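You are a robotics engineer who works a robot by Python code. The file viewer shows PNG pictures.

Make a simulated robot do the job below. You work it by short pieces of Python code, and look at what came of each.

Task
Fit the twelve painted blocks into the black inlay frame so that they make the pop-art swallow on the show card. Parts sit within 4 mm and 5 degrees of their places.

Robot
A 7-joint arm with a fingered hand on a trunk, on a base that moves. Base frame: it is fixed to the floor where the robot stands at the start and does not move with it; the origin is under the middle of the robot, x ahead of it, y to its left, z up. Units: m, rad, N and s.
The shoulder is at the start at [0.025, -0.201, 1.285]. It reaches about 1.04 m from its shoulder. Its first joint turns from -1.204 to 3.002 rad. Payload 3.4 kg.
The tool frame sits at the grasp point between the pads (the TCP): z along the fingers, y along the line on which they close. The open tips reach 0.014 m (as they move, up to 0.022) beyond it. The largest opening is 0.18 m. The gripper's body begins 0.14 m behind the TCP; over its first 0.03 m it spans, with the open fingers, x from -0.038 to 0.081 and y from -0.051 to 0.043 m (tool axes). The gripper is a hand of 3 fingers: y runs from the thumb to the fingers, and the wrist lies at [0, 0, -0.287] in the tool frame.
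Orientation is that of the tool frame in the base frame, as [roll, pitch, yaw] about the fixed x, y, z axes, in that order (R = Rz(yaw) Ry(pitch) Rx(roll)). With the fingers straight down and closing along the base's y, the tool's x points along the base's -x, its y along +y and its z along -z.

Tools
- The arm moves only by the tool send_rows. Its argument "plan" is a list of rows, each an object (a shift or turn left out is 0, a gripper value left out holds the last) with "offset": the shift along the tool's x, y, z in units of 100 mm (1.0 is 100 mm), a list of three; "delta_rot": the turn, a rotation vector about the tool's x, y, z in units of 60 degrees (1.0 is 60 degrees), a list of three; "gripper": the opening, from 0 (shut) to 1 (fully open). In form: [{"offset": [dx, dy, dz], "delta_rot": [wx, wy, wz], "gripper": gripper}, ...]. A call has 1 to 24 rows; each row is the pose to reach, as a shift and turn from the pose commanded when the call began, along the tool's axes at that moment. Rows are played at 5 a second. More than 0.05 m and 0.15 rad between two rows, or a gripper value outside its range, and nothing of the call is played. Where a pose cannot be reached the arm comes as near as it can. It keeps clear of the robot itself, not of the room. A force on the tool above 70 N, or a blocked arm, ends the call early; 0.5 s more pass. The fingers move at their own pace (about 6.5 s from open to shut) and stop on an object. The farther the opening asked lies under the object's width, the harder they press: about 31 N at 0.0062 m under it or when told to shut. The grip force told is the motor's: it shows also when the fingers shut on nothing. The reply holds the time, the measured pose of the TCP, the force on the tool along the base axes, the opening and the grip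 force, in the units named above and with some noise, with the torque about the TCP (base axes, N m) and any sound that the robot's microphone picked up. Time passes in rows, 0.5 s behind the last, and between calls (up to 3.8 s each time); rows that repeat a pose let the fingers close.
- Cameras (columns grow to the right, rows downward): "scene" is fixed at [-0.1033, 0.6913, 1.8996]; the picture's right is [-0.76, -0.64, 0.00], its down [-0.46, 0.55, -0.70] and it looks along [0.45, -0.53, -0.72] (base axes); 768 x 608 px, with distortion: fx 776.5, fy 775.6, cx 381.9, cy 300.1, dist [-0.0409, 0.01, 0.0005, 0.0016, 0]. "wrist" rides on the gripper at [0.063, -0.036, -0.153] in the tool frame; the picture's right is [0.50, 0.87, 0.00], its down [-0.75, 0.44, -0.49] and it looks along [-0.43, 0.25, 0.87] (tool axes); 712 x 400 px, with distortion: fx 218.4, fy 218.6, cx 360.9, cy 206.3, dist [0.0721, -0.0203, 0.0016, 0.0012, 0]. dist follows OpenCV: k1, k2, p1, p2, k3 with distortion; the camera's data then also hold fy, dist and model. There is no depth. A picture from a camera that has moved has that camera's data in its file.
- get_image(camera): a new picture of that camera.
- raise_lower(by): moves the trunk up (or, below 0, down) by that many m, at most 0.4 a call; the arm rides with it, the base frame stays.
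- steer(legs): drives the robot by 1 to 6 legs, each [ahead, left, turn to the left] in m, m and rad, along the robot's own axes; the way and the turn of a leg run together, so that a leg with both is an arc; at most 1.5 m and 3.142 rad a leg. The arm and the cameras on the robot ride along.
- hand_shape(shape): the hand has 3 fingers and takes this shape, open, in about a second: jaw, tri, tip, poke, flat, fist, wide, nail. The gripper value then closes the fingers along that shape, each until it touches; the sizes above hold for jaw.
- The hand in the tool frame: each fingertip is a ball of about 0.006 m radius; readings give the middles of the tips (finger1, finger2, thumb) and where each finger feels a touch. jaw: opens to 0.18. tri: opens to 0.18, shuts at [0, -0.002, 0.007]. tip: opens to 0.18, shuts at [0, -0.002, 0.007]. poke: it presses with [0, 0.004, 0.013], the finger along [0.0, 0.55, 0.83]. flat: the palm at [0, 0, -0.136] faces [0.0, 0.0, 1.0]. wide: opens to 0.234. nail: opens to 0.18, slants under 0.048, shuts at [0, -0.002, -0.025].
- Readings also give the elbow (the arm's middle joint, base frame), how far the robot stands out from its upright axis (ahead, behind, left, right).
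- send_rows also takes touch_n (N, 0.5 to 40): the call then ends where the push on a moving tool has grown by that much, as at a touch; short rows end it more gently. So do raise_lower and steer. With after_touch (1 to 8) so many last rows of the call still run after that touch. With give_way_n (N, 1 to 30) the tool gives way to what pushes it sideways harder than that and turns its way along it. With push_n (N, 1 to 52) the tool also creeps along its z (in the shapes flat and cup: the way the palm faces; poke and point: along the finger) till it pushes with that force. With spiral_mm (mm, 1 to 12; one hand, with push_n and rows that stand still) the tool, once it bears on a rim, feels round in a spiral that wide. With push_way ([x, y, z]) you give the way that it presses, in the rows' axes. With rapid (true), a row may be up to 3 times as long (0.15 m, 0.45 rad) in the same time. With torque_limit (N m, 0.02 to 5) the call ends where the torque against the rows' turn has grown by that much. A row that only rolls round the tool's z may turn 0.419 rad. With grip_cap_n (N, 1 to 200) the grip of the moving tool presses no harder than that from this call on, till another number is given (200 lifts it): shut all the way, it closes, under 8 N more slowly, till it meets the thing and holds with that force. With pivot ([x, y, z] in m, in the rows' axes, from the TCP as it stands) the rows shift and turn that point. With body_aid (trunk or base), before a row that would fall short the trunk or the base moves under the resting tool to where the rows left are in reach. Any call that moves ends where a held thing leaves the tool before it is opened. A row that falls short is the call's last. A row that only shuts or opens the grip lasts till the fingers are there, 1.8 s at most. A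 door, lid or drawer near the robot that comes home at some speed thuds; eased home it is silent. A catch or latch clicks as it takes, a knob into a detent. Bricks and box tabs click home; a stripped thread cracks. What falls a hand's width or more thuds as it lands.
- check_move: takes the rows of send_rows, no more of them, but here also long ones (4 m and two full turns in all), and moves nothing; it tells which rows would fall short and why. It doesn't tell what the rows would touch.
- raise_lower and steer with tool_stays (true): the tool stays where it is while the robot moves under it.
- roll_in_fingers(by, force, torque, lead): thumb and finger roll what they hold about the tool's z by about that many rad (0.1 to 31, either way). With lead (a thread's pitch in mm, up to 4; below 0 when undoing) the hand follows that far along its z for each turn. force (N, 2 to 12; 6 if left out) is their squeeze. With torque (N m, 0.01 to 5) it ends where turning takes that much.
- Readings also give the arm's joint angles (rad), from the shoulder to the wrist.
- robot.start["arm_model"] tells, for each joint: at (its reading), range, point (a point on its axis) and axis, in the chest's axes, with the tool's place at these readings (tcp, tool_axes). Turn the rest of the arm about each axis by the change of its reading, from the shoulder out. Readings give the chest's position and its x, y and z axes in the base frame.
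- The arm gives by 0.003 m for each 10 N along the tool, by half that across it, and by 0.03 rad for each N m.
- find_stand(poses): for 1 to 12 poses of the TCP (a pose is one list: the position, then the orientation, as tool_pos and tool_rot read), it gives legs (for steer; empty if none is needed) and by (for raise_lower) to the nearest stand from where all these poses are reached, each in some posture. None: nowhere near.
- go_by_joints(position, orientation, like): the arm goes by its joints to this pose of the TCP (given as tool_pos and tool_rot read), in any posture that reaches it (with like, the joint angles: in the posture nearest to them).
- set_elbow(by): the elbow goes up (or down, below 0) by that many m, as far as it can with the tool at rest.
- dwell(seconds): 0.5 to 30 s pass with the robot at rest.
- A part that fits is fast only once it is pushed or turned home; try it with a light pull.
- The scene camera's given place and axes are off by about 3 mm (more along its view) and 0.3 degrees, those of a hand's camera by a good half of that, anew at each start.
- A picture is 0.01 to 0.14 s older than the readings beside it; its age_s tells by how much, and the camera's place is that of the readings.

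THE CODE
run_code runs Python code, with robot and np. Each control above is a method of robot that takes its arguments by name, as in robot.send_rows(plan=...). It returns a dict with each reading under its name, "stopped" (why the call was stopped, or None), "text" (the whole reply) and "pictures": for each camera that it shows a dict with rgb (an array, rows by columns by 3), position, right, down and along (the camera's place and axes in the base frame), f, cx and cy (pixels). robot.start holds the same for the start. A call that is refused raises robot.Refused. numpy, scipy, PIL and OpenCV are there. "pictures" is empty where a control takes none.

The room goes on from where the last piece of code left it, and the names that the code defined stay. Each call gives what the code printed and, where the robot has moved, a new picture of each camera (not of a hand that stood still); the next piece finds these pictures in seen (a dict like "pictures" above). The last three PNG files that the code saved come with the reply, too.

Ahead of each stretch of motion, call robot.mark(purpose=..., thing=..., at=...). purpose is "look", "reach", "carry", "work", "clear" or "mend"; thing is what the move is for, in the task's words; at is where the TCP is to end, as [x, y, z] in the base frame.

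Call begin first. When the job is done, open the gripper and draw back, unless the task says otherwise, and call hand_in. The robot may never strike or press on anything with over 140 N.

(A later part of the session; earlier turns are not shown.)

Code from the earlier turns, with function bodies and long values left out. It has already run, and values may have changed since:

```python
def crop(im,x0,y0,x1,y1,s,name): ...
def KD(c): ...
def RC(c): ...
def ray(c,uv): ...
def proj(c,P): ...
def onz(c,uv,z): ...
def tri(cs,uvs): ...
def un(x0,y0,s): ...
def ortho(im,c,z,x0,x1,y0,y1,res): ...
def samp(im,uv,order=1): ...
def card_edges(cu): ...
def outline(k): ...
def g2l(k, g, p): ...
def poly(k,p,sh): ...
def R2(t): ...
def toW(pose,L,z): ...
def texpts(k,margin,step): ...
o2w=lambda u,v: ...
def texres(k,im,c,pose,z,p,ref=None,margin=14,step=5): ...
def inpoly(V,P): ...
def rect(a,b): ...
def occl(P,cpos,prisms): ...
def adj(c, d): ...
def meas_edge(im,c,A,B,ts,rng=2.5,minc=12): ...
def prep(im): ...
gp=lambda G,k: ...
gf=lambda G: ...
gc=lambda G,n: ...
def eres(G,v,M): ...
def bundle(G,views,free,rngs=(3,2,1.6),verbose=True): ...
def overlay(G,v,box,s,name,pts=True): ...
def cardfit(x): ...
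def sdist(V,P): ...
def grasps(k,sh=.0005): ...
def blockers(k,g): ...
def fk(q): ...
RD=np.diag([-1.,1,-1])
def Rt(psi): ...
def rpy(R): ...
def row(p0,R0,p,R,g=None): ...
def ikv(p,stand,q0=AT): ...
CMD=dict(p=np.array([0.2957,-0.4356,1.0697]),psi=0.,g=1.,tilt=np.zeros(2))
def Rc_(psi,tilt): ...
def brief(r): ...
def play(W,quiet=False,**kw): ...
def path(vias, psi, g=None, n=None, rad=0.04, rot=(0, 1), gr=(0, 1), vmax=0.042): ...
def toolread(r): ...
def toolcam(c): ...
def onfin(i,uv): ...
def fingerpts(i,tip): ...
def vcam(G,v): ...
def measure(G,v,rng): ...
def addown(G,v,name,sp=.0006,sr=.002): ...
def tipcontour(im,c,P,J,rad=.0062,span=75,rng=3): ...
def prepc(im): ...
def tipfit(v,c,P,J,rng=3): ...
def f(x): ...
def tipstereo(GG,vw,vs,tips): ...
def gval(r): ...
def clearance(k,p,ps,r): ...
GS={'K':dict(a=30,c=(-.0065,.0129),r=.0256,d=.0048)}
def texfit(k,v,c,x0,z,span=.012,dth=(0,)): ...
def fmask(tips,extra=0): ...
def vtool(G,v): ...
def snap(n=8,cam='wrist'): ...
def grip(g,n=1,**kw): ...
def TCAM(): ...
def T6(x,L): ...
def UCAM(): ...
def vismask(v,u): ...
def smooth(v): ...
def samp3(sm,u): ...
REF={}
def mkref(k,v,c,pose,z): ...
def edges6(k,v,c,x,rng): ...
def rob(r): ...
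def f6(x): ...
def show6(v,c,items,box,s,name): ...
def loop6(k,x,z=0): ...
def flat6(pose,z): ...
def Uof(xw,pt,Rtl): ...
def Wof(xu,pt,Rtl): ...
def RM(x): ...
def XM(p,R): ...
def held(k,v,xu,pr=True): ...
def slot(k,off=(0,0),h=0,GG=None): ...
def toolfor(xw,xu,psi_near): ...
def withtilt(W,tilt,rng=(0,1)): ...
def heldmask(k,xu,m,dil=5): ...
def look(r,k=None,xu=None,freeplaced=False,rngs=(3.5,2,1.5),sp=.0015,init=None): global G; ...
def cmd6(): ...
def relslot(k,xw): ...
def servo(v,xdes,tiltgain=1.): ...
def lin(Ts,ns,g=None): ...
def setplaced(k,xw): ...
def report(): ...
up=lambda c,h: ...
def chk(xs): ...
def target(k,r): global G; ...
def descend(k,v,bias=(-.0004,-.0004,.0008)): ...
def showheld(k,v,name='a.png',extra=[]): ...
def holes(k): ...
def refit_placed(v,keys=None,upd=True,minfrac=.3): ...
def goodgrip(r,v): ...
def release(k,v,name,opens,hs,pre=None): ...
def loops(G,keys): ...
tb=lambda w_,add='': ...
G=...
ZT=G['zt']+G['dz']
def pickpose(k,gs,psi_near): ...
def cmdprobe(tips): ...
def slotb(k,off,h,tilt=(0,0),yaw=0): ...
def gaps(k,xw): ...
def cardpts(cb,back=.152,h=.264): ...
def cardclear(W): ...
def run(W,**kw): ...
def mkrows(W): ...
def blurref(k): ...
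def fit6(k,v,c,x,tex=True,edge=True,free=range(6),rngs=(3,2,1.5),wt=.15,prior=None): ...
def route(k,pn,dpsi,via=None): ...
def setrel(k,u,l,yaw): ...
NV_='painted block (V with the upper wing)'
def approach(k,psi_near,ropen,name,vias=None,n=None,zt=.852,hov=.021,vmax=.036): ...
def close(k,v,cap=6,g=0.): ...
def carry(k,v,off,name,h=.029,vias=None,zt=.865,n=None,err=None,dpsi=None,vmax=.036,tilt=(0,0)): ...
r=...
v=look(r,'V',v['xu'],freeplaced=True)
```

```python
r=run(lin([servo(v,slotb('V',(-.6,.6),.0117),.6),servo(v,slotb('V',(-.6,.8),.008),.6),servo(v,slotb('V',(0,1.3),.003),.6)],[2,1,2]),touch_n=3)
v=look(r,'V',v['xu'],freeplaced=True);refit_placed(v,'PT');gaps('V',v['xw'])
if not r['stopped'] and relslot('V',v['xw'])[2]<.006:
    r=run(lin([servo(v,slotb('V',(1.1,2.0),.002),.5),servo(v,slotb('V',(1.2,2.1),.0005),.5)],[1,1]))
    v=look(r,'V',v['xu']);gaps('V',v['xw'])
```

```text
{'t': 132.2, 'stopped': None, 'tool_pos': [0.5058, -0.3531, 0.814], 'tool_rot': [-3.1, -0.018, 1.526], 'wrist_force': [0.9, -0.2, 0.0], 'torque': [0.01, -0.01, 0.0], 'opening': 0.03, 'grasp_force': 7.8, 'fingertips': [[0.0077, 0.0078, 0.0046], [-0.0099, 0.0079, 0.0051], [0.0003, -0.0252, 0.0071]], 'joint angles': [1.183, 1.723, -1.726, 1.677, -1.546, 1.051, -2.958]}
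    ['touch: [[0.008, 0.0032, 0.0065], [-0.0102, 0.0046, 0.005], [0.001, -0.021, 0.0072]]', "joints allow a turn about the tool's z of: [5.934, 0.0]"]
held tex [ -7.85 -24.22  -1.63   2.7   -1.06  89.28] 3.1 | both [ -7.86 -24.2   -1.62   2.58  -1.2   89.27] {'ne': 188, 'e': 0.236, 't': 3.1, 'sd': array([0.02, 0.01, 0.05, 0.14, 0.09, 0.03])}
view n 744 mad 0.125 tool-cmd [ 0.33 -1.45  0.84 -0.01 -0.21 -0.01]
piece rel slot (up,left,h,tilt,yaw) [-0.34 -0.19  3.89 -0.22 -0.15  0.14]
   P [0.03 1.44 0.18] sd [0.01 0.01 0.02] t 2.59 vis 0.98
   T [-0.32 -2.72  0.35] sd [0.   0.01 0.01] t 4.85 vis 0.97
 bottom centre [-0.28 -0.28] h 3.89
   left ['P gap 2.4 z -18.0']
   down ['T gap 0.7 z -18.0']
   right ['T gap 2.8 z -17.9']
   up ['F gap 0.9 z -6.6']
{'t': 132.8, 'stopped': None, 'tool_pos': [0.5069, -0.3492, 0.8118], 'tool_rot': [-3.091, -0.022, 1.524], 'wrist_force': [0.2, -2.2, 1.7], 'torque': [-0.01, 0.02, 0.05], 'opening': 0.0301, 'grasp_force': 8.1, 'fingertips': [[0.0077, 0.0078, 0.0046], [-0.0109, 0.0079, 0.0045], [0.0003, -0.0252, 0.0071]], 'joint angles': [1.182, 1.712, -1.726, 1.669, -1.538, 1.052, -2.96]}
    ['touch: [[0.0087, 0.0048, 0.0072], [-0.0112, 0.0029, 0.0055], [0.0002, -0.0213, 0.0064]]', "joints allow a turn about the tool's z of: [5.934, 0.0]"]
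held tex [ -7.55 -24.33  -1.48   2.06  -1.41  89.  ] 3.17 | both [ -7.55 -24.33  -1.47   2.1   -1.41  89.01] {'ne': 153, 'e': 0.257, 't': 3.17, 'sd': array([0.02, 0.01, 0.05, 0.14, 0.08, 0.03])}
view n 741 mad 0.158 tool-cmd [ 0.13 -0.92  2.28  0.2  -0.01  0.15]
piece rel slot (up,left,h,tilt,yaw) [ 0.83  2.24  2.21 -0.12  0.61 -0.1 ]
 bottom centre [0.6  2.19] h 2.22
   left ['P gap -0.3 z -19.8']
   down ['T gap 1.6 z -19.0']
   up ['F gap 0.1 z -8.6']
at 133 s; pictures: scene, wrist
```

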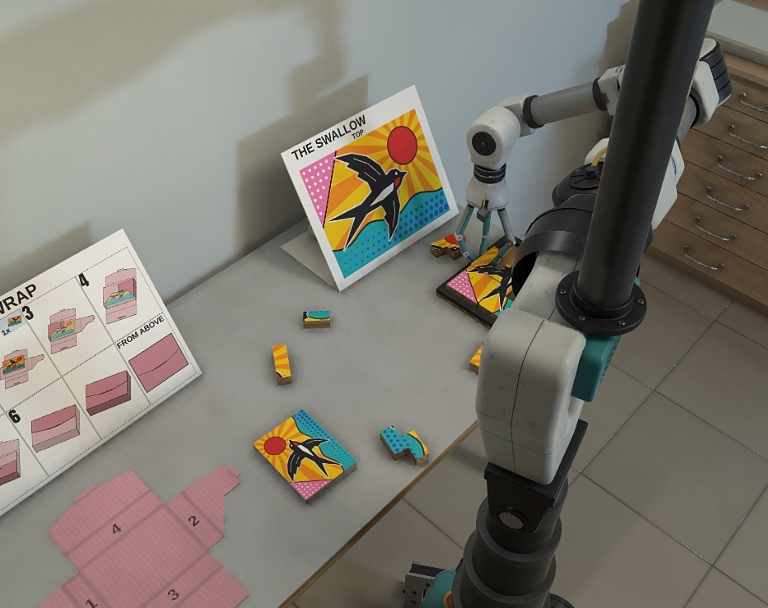

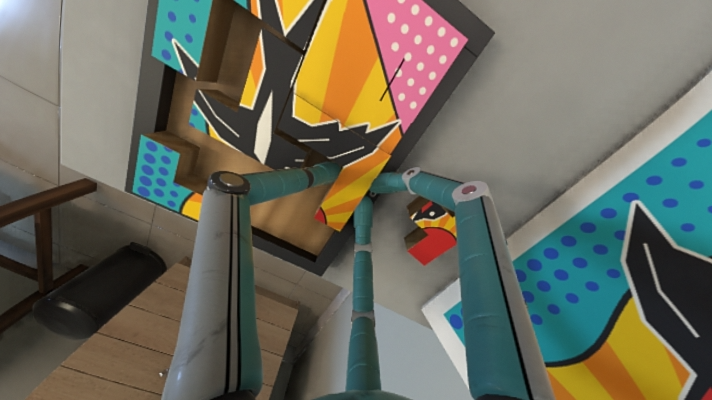

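```python
r,v=release('V',v,NV_,[.039,.045,.048],[0,.002,.004,.009,.016,.024],pre=cmd6()+[0,-.0005,.0012,0,0,0])
GS['2']=dict(a=30,c=(0,-.0095),r=.0223,d=.0036)
N2='painted block (small sea piece)'
x,inf=fit6('V',v,vcam(G,v),flat6(gp(G,'V'),ZT),wt=.6,rngs=(2,1.5));print('V 6dof',f6(relslot('V',x)))
if abs(relslot('V',x)[2])<.001:
    r=approach('2',253,.0295,N2,vias=[[.56,-.12,.856]])
    v=target('2',r)
    r=descend('2',v,bias=(0,0,.0003));v=target('2',r)
crop(v['rgb'],260,110,460,270,6,'a.png')
```

```text
{'t': 135.3, 'stopped': None, 'tool_pos': [0.508, -0.3494, 0.835], 'tool_rot': [-3.091, -0.023, 1.525], 'wrist_force': [0.1, 0.3, 0.2], 'torque': [-0.02, -0.04, -0.01], 'opening': 0.049, 'grasp_force': 0.1, 'fingertips': [[0.0268, 0.0144, 0.0076], [-0.0271, 0.0152, 0.0073], [-0.0001, -0.0308, 0.0066]], 'joint angles': [1.192, 1.742, -1.681, 1.696, -1.536, 1.11, -2.96]}
    ["joints allow a turn about the tool's z of: [5.934, 0.0]"]
view n 902 mad 0.116 tool-cmd [ 0.21 -0.    0.01  0.28  0.03  0.14]
   K [ 0.62  0.75 -0.1 ] sd [0.01 0.01 0.02] t 2.51 vis 0.89
   Q [-0.8  -0.65 -0.39] sd [0.01 0.02 0.05] t 3.76 vis 0.32
   L [-0.41 -0.83  0.12] sd [0.02 0.03 0.08] t 1.9 vis 0.62
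   4 [-0.64  0.11 -0.07] sd [0.07 0.02 0.1 ] t 9.14 vis 0.76
   P [-0.09  1.61  0.17] sd [0.01 0.01 0.02] t 2.16 vis 1.0
   T [-0.39 -2.69  0.36] sd [0.   0.01 0.01] t 4.35 vis 0.99
   V [ 0.15  2.33 -0.01] sd [0.01 0.01 0.02] t 3.1 vis 1.0
V 6dof [ 0.12  2.2  -0.42 -0.12 -0.01 -0.04]
[ 0.6682 -0.0087  0.8051] 253.35436218297986 {'2': array([6.4, 5.9, 5.9]), 'F': array([277.8, 229.4, 243. ])}
card clearance (0.057, 13, 10)
{'t': 138.7, 'stopped': None, 'tool_pos': [0.6677, -0.008, 0.8258], 'tool_rot': [-3.138, -0.001, 1.285], 'wrist_force': [0.9, -0.6, 0.6], 'torque': [-0.03, 0.0, -0.03], 'opening': 0.0471, 'grasp_force': 0.1, 'fingertips': [[0.0258, 0.0145, 0.0073], [-0.0266, 0.015, 0.0069], [-0.0006, -0.0296, 0.0078]], 'joint angles': [1.288, 0.941, -1.585, 1.564, -1.751, 1.316, -2.005]}
    ["joints allow a turn about the tool's z of: [5.061, -0.873]"]
view n 555 mad 0.175 tool-cmd [-0.11 -0.22  0.05  0.25  0.05  0.18]
piece moved [-0.01 -0.    0.    0.    0.   -0.39] {'ne': 98, 'e': 0.127, 't': 0, 'sd': array([0.12, 0.11, 0.  , 0.  , 0.  , 0.33])}
tool-goal [-0.14 -0.17 21.05  0.25  0.05  0.57]
card clearance (0.05, 4, 10)
{'t': 140.3, 'stopped': None, 'tool_pos': [0.6676, -0.0086, 0.8048], 'tool_rot': [-3.137, -0.001, 1.276], 'wrist_force': [-0.1, -0.8, 0.2], 'torque': [-0.01, 0.04, 0.01], 'opening': 0.0471, 'grasp_force': 0.1, 'fingertips': [[0.0258, 0.0145, 0.0073], [-0.0266, 0.015, 0.0069], [-0.0006, -0.0296, 0.0078]], 'joint angles': [1.279, 0.925, -1.623, 1.538, -1.752, 1.271, -2.0]}
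    ["joints allow a turn about the tool's z of: [5.061, -0.873]"]
view n 520 mad 0.167 tool-cmd [-1.02  0.66  0.11  0.26  0.2   0.27]
piece moved [-0.06 -0.07  0.    0.    0.    0.19] {'ne': 129, 'e': 0.159, 't': 0, 'sd': array([0.09, 0.08, 0.  , 0.  , 0.  , 0.26])}
tool-goal [-0.82  0.93 -0.23  0.26  0.2  -0.1 ]
at 140 s; pictures: scene, wrist, a.png
```

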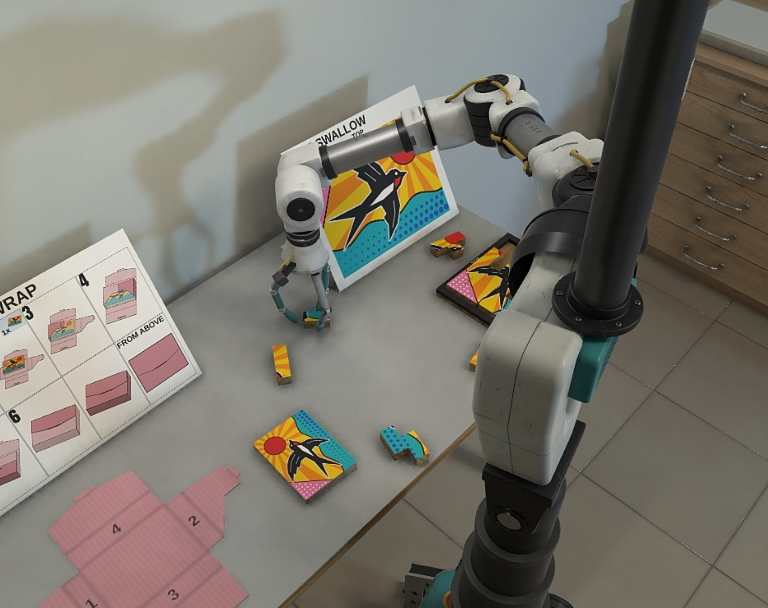

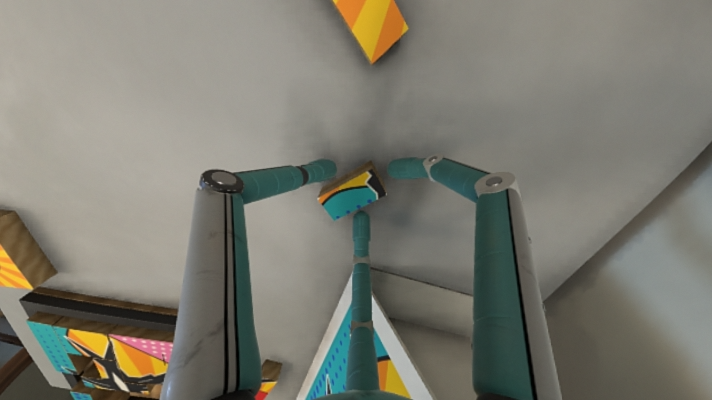

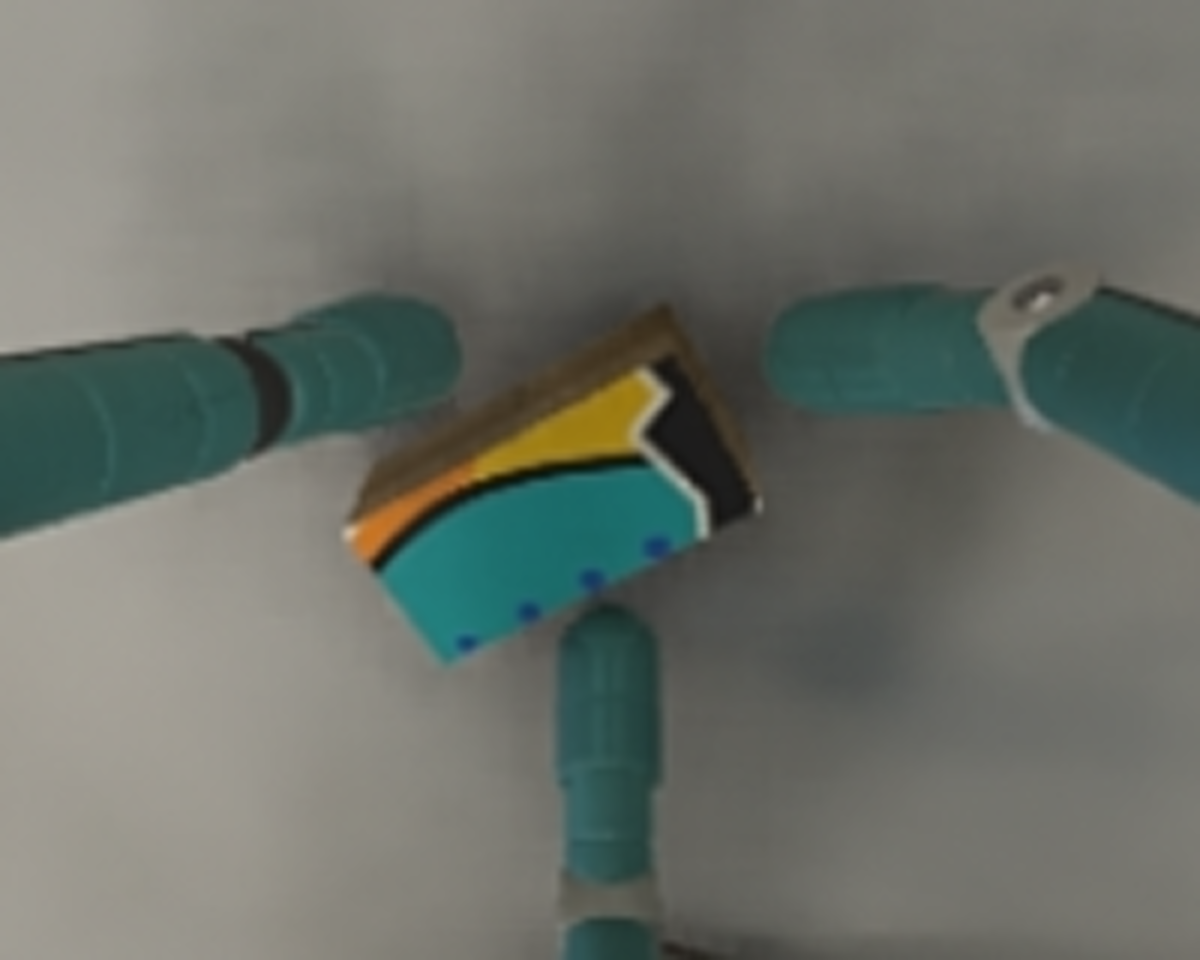

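```python
setrel('4',-.68,.2,.15)
r,v=close('2',v,6)
if goodgrip(r,v):
    r,v=carry('2',v,(-1.8,-1.6),N2,h=.031,vias=[[.58,-.08,.865]],tilt=(0,7))
    refit_placed(v,'PTQV4',False);gaps('2',v['xw'])
showheld('2',v,extra=holes('2'))
```

```text
{'t': 142.2, 'stopped': None, 'tool_pos': [0.6688, -0.0094, 0.8041], 'tool_rot': [-3.137, -0.003, 1.276], 'wrist_force': [-0.1, 0.7, -0.6], 'torque': [0.01, 0.02, -0.02], 'opening': 0.0275, 'grasp_force': 3.9, 'fingertips': [[0.0135, 0.0082, 0.0054], [-0.0163, 0.0111, 0.0071], [-0.0001, -0.0174, 0.007]], 'joint angles': [1.281, 0.927, -1.623, 1.534, -1.751, 1.269, -2.004]}
    ['touch: [[0.0085, 0.0063, 0.0062], [-0.014, 0.0073, 0.0069], [-0.0015, -0.0139, 0.0076]]', "joints allow a turn about the tool's z of: [5.061, -0.873]"]
held tex [   9.04   -5.87    0.67  -12.35    7.31 -122.74] 11.46 | both [   8.45   -6.21    2.53  -12.43    5.63 -122.97] {'ne': 26, 'e': 0.751, 't': 11.4, 'sd': array([0.17, 0.1 , 0.43, 0.46, 0.46, 0.17])}
view n 437 mad 0.178 tool-cmd [-0.64  0.16 -0.04  0.31  0.16  0.15]
piece rel slot (up,left,h,tilt,yaw) [246.43 310.1   -2.4    8.67  10.96 133.56]
at 142 s; pictures: scene, wrist, a.png
```

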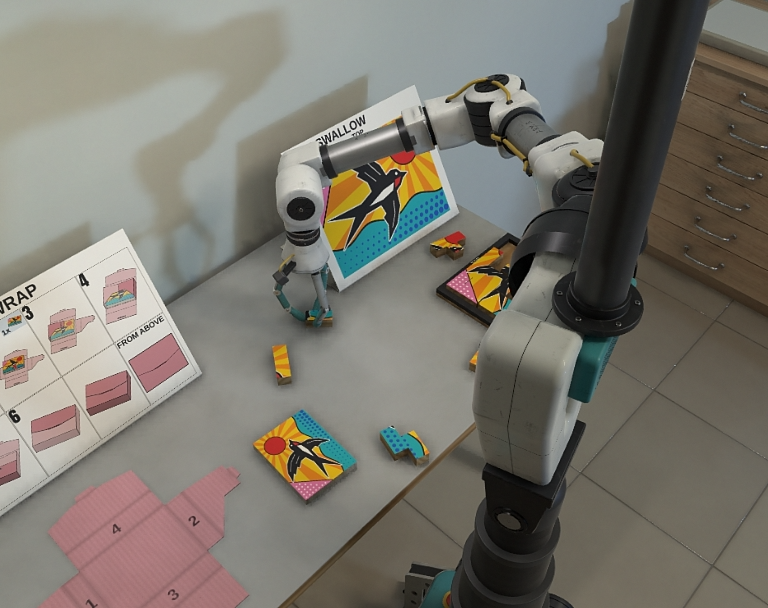

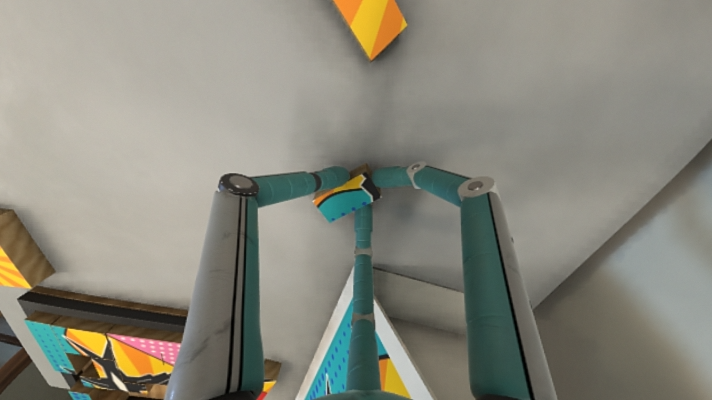

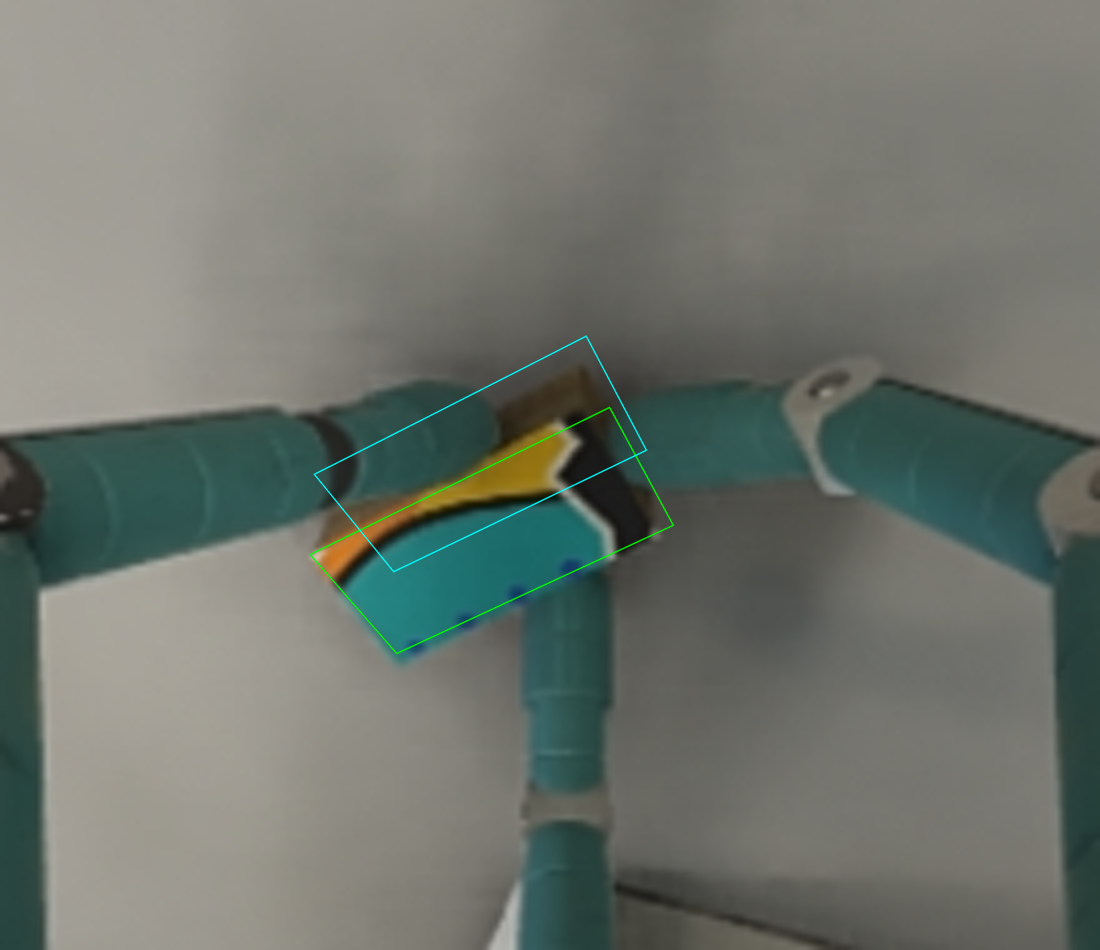

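```python
def coarse(k,v,c,x,span=.009):
    L,T=REF[k];L=L[::5];T=T[::5];sm=smooth(v);best=None
    for a in np.arange(-span,span+1e-6,.0015):
        for b in np.arange(-span,span+1e-6,.0015):
            for t in(-.08,0,.08):
                y=x+[a,b,0,0,0,t];u=proj(c,T6(y,L));ok=vismask(v,u)
                if ok.mean()<.3: continue
                I=samp3(sm,u[ok]);g=(I*T[ok]).sum()/(T[ok]**2).sum();e=np.mean((I-g*T[ok])**2)/g**2
                if best is None or e<best[0]: best=(e,y)
    return best[1]
def held(k,v,xu,pr=True):
    c=UCAM();x,inf=fit6(k,v,c,coarse(k,v,c,xu),edge=False,rngs=(3,2));x2,inf2=fit6(k,v,c,x,wt=.6,rngs=(1.6,))
    if pr: print('held',f6(x2),{a:b for a,b in inf2.items() if a!='sd'})
    return x2
v=look(r,'2',np.array([.008,-.005,-.003,0,0,np.radians(-120)]));showheld('2',v)
print([(RM(v['xu']).T@(RD@t-v['xu'][:3])*1000).round(1) for t in np.array(r['fingertips'])])
```

```text
held [  12.94   -6.27   -2.9     1.08    1.02 -119.46] {'ne': 69, 'e': 0.17, 't': 1.81}
view n 436 mad 0.178 tool-cmd [-0.65  0.17 -0.03  0.31  0.16  0.15]
piece rel slot (up,left,h,tilt,yaw) [245.3  305.78  -7.84   1.04  -1.11 137.05]
[array([  0.4, -30.1,  -3.2]), array([-16.7,  -5.5,  -4.5]), array([16. , -5.6, -4.1])]
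at 142 s; pictures: a.png
```

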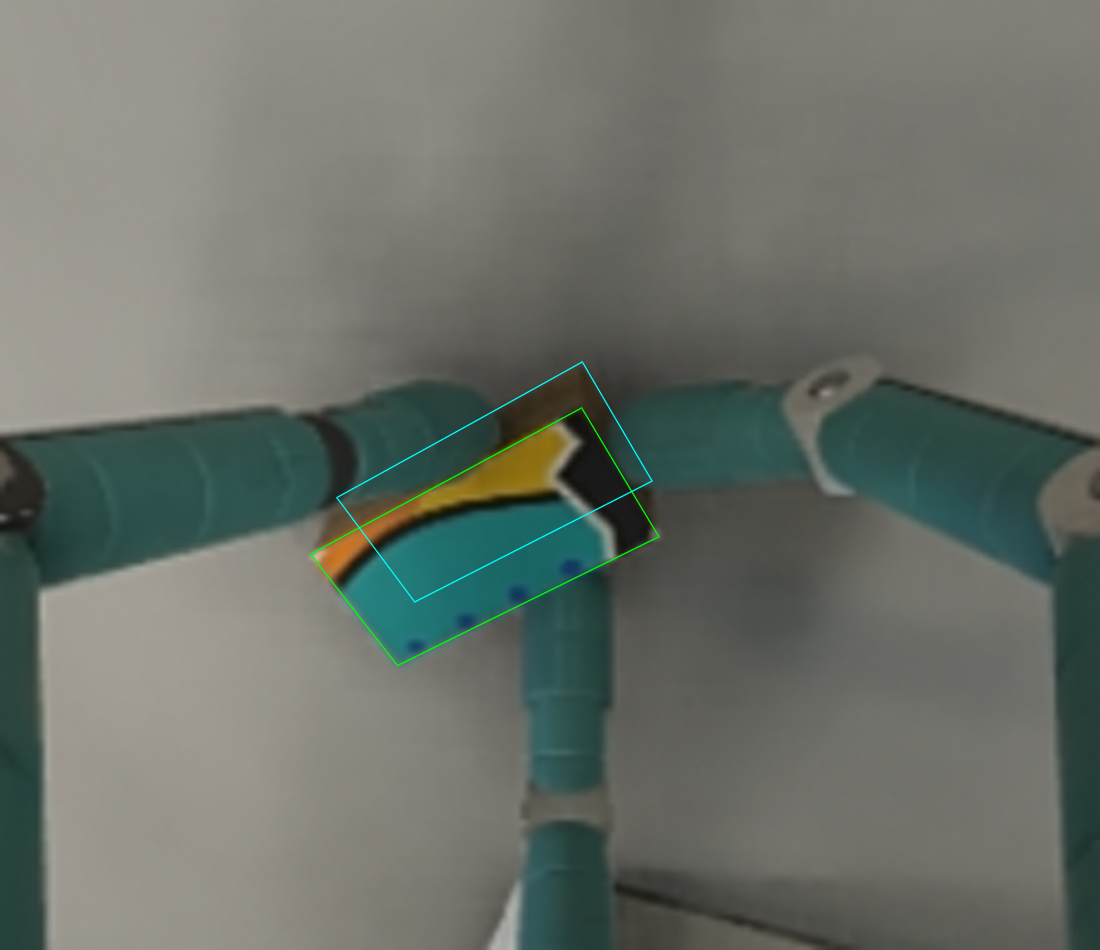

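```python
r,v=carry('2',v,(-1.8,-1.6),N2,h=.031,vias=[[.58,-.08,.865]],tilt=(0,7))
refit_placed(v,'PTQV4',False);gaps('2',v['xw'])
showheld('2',v,extra=holes('2'))
def tipsin(r,v): print([(RM(v['xu']).T@(RD@t-v['xu'][:3])*1000).round(1) for t in np.array(r['fingertips'])])
tipsin(r,v)
```

```text
card clearance (0.054, 0, 9)
{'t': 146.8, 'stopped': None, 'tool_pos': [0.3945, -0.3274, 0.8429], 'tool_rot': [3.048, 0.077, -1.121], 'wrist_force': [0.8, -0.5, 0.6], 'torque': [0.01, -0.01, 0.0], 'opening': 0.0267, 'grasp_force': 4.6, 'fingertips': [[0.0135, 0.0082, 0.0054], [-0.017, 0.0107, 0.0067], [0.0001, -0.0194, 0.0069]], 'joint angles': [1.192, 1.943, -1.758, 1.962, -1.6, 1.11, -0.248]}
    ['touch: [[0.0086, 0.0054, 0.0061], [-0.0157, 0.0064, 0.0068], [-0.0021, -0.0151, 0.0068]]', "joints allow a turn about the tool's z of: [3.142, -2.618]"]
held [  13.23   -7.     -3.04    1.83    2.27 -121.67] {'ne': 75, 'e': 0.174, 't': 2.28}
view n 849 mad 0.141 tool-cmd [-0.92 -0.16  0.9  -0.22  0.21 -0.04]
piece rel slot (up,left,h,tilt,yaw) [ 0.42 -1.22 31.5  -1.69  7.24 -2.17]
   P [-0.06  1.68  0.07] sd [0.01 0.01 0.03] t 2.85 vis 1.0
   T [-0.34 -2.63  0.32] sd [0.01 0.01 0.02] t 3.97 vis 0.93
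   Q hidden 0.21
   V [0.16 2.38 0.02] sd [0.01 0.01 0.02] t 3.83 vis 0.88
   4 hidden 0.07
 bottom centre [-2.32 -1.86] h 31.68
   left ['Q gap 1.7 z 8.0']
   down ['4 gap -1.8 z 10.8']
   right ['4 gap 2.7 z 11.7', 'T gap 1.3 z 9.8']
   up ['T gap 1.6 z 7.7']
[array([  1.1, -30.6,  -3.9]), array([-17. ,  -5.9,  -4.1]), array([17.6, -4.6, -4. ])]
at 147 s; pictures: scene, wrist, a.png
```

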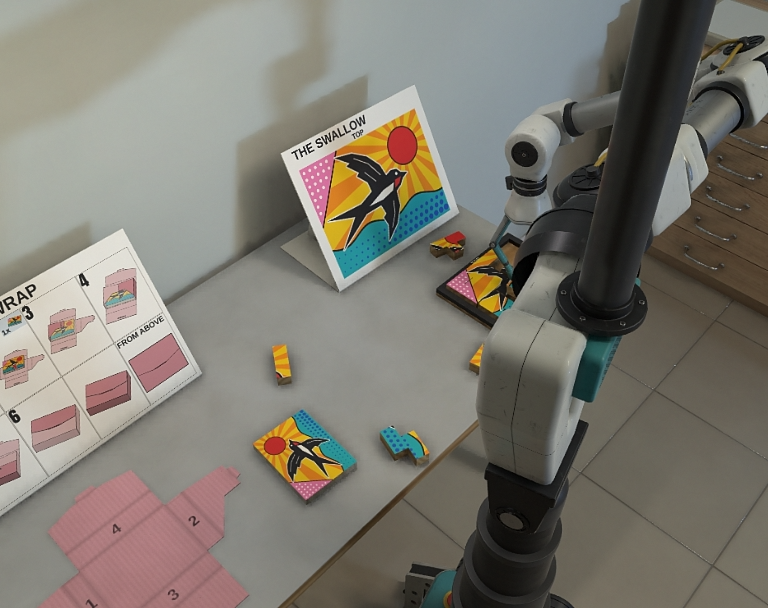

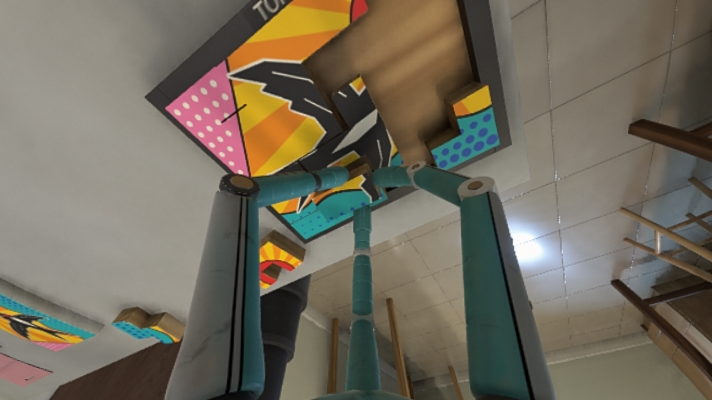

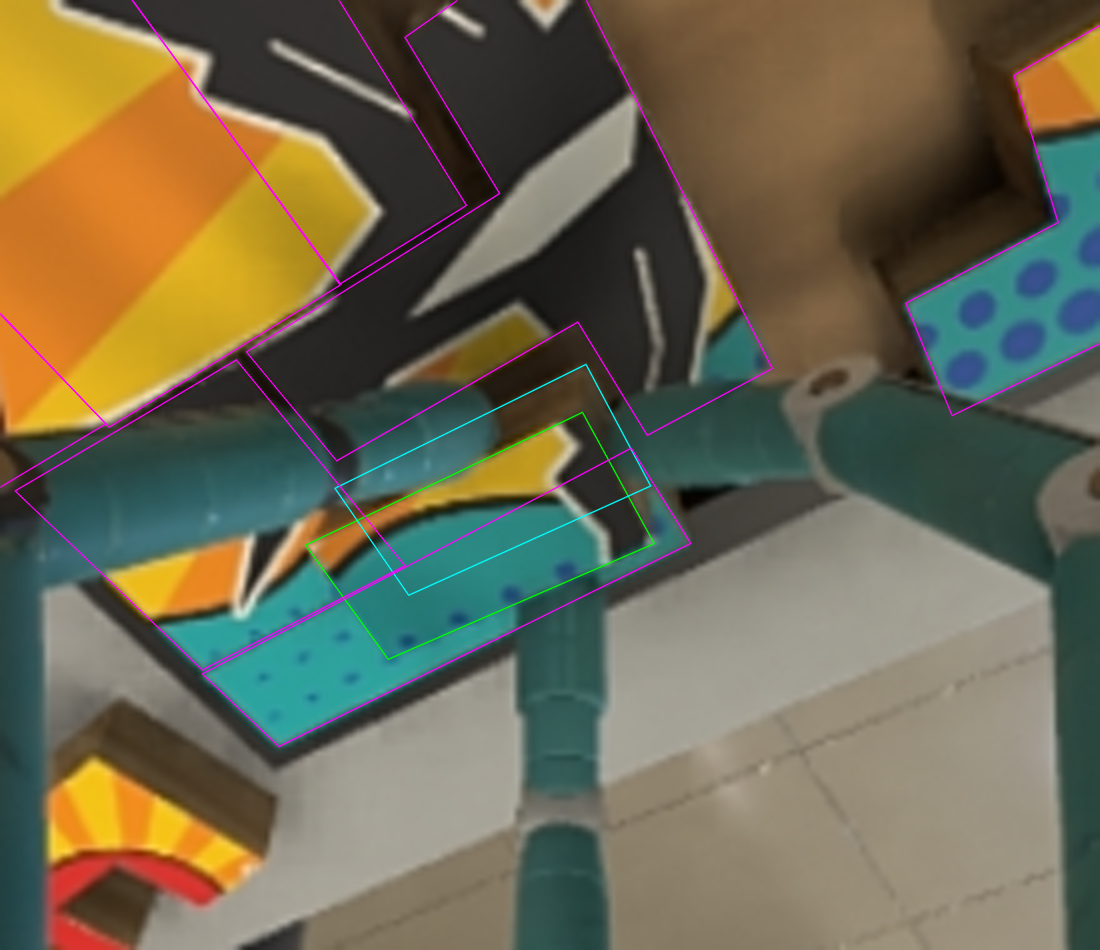

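```python
refit_placed(v,'PTV')
r=run(lin([servo(v,slotb('2',(-1.8,-1.6),.028,(0,7))),servo(v,slotb('2',(-1.8,-1.6),.0245,(0,7)))],[2,1]),touch_n=2.5)
v=look(r,'2',v['xu']);gaps('2',v['xw'])
```

```text
P [-0.06  1.68  0.07] sd [0.01 0.01 0.03] t 2.85 vis 1.0
   T [-0.34 -2.63  0.32] sd [0.01 0.01 0.02] t 3.97 vis 0.93
   V [0.16 2.38 0.02] sd [0.01 0.01 0.02] t 3.83 vis 0.88
{'t': 147.9, 'stopped': None, 'tool_pos': [0.3965, -0.3275, 0.837], 'tool_rot': [3.071, 0.108, -1.087], 'wrist_force': [-0.8, -0.2, -0.4], 'torque': [-0.03, -0.01, 0.01], 'opening': 0.0268, 'grasp_force': 4.7, 'fingertips': [[0.0135, 0.0082, 0.0054], [-0.017, 0.0107, 0.0067], [0.0007, -0.0192, 0.0067]], 'joint angles': [1.192, 1.936, -1.784, 1.929, -1.559, 1.077, -0.333]}
    ['touch: [[0.0085, 0.0044, 0.0056], [-0.0151, 0.0068, 0.0077], [-0.0024, -0.0149, 0.0072]]', "joints allow a turn about the tool's z of: [3.316, -2.618]"]
held [  13.25   -6.84   -2.92    0.89    1.63 -121.86] {'ne': 71, 'e': 0.239, 't': 2.43}
view n 829 mad 0.15 tool-cmd [-0.16  0.21  1.12 -0.07  0.34 -0.05]
piece rel slot (up,left,h,tilt,yaw) [ 1.43 -1.18 24.74  1.2   6.68 -0.26]
 bottom centre [-1.09 -0.73] h 24.89
   left ['Q gap 0.8 z 2.7']
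   down ['4 gap 0.1 z 4.2']
   right ['T gap 2.6 z 1.7']
   up ['T gap 1.1 z 1.3']
at 148 s; pictures: scene, wrist
```

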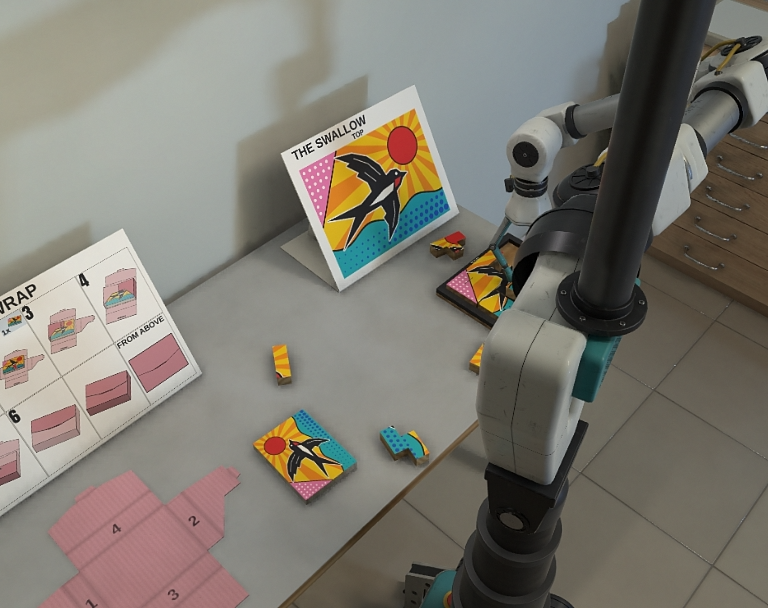

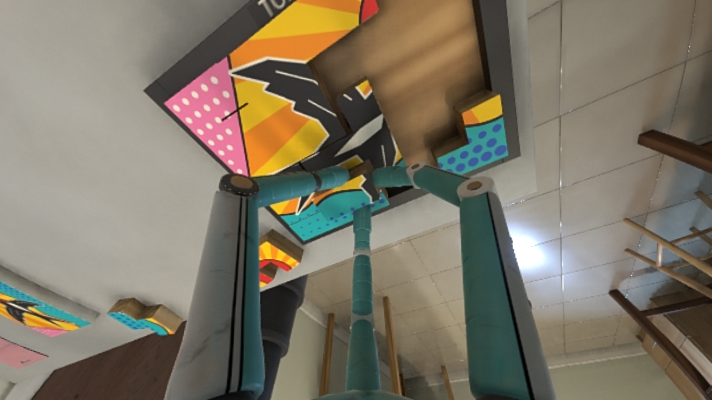

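```python
r=run(lin([servo(v,slotb('2',(-1,-1.4),.022,(.6,6.7))),servo(v,slotb('2',(.3,-1.5),.021,(.4,6))),servo(v,slotb('2',(.6,-1.5),.017,(.2,2.5))),servo(v,slotb('2',(.2,-1.2),.0125,(.2,0)))],[1,1,2,2]),touch_n=2.5)
v=look(r,'2',v['xu'],freeplaced=True);refit_placed(v,'PTV');gaps('2',v['xw']);showheld('2',v,extra=holes('2'))
```

```text
{'t': 149.5, 'stopped': None, 'tool_pos': [0.3959, -0.3266, 0.8253], 'tool_rot': [-3.12, 0.033, -1.072], 'wrist_force': [-0.6, 0.1, -0.2], 'torque': [-0.01, -0.01, 0.0], 'opening': 0.0268, 'grasp_force': 4.7, 'fingertips': [[0.0131, 0.0073, 0.0056], [-0.0167, 0.0103, 0.0068], [0.0001, -0.0201, 0.0067]], 'joint angles': [1.185, 1.99, -1.831, 1.998, -1.653, 0.92, -0.295]}
    ['touch: [[0.0093, 0.0049, 0.0056], [-0.0151, 0.0077, 0.0069], [-0.0013, -0.0158, 0.0067]]', "joints allow a turn about the tool's z of: [3.316, -2.618]"]
held [  13.45   -7.09   -3.26    1.91    2.2  -122.55] {'ne': 55, 'e': 0.236, 't': 2.29}
view n 874 mad 0.099 tool-cmd [0.28 0.94 1.52 0.02 0.28 0.06]
piece rel slot (up,left,h,tilt,yaw) [ 0.82 -0.22 12.63 -0.73  0.5  -0.57]
   P [-0.    1.69  0.13] sd [0.01 0.01 0.03] t 3.37 vis 0.98
   T [ 0.75 -2.69  0.05] sd [0.01 0.01 0.02] t 4.3 vis 0.71
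   V [ 0.2   2.38 -0.  ] sd [0.01 0.01 0.02] t 3.57 vis 0.89
 bottom centre [ 0.63 -0.5 ] h 12.64
   left ['Q gap 0.7 z -9.5']
   down ['4 gap 1.6 z -9.2']
   right ['T gap 2.8 z -8.8']
   up ['T gap 0.5 z -9.5']
at 150 s; pictures: scene, wrist, a.png
```

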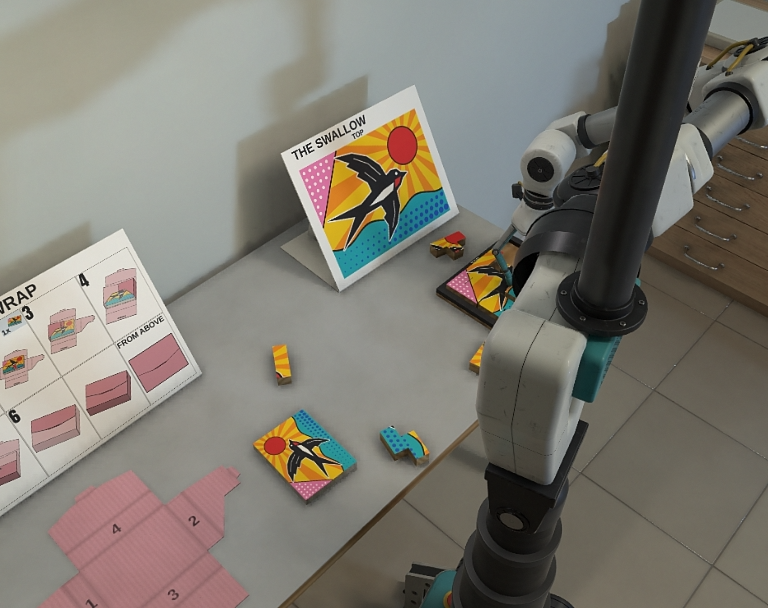

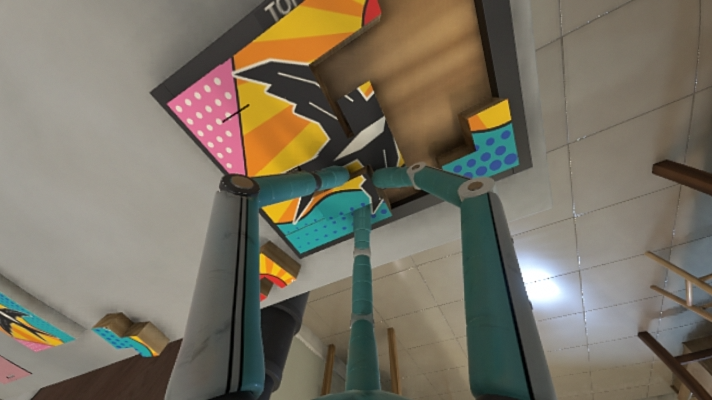

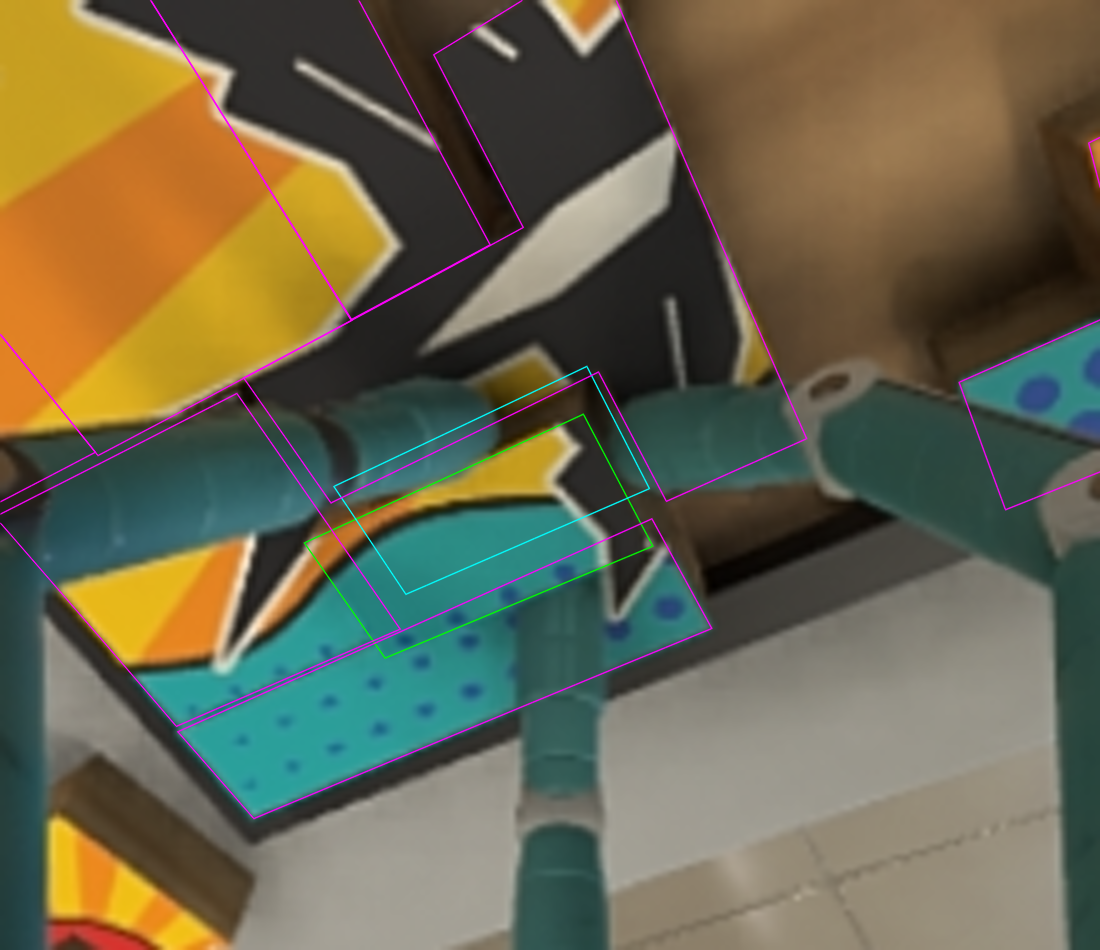

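```python
def seat(k,v):
    x,inf=fit6(k,v,vcam(G,v),coarse(k,v,vcam(G,v),flat6(gp(G,k),ZT),.0045),wt=.6,rngs=(2,1.5));print(k,'6dof',f6(relslot(k,x)),inf['t'],inf['e']);return relslot(k,x)
r,v=release('2',v,N2,[.034,.043],[0,0,.005,.014])
seat('2',v);overlay(G,v,(130,0,540,290),4,'a.png',False)
GS['3']=dict(a=60,c=(.0064,0),r=.0256,d=.0062)
route('3',202,-55.5);route('3',-38,-55.5)
```

```text
{'t': 151.6, 'stopped': None, 'tool_pos': [0.3965, -0.3278, 0.8397], 'tool_rot': [-3.12, 0.031, -1.074], 'wrist_force': [-0.4, 0.3, -0.2], 'torque': [0.02, 0.01, -0.01], 'opening': 0.0431, 'grasp_force': 0.0, 'fingertips': [[0.0236, 0.0139, 0.008], [-0.0233, 0.014, 0.0065], [-0.0001, -0.0277, 0.0068]], 'joint angles': [1.182, 2.012, -1.799, 2.014, -1.639, 0.948, -0.304]}
    ["joints allow a turn about the tool's z of: [3.316, -2.618]"]
view n 1003 mad 0.119 tool-cmd [ 0.74  0.26  0.26 -0.03  0.14 -0.02]
   K [ 0.7   0.84 -0.14] sd [0.01 0.01 0.03] t 2.64 vis 0.86
   Q [-0.68 -0.28 -0.06] sd [0.01 0.02 0.04] t 2.7 vis 0.5
   L [-0.4  -0.64 -0.02] sd [0.02 0.02 0.06] t 3.68 vis 0.76
   4 [-0.66  0.28 -0.03] sd [0.07 0.03 0.09] t 7.75 vis 0.76
   P [-0.    1.7   0.14] sd [0.01 0.01 0.03] t 3.03 vis 0.98
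   T [ 0.79 -2.92  0.25] sd [0.01 0.01 0.02] t 3.62 vis 0.76
   V [ 0.2  2.4 -0. ] sd [0.01 0.01 0.02] t 3.56 vis 0.93
   2 [ 0.4   0.57 -0.39] sd [0.01 0.01 0.05] t 2.61 vis 0.98
2 6dof [ 0.52  0.5   0.29 -0.17 -0.49 -0.33] 2.59 0.239
3 [202. 147.] every row is in reach {'3': array([3.6, 7.6, 3.6]), 'F': array([354.4, 316.4, 374.2])}
3 [-38. -93.] would fall short: row 4, 5 (row 4: joint 6, 7 at its end (1 is at the shoulder); short by 0.176 m and 0.314 rad; another posture of the arm reaches the last pose; with body_aid the robot looks for a place from which the rows are in reach) {'3': array([3.6, 3.6, 7.6]), 'F': array([374.2, 354.4, 316.4])}
at 152 s; pictures: scene, wrist, a.png
```

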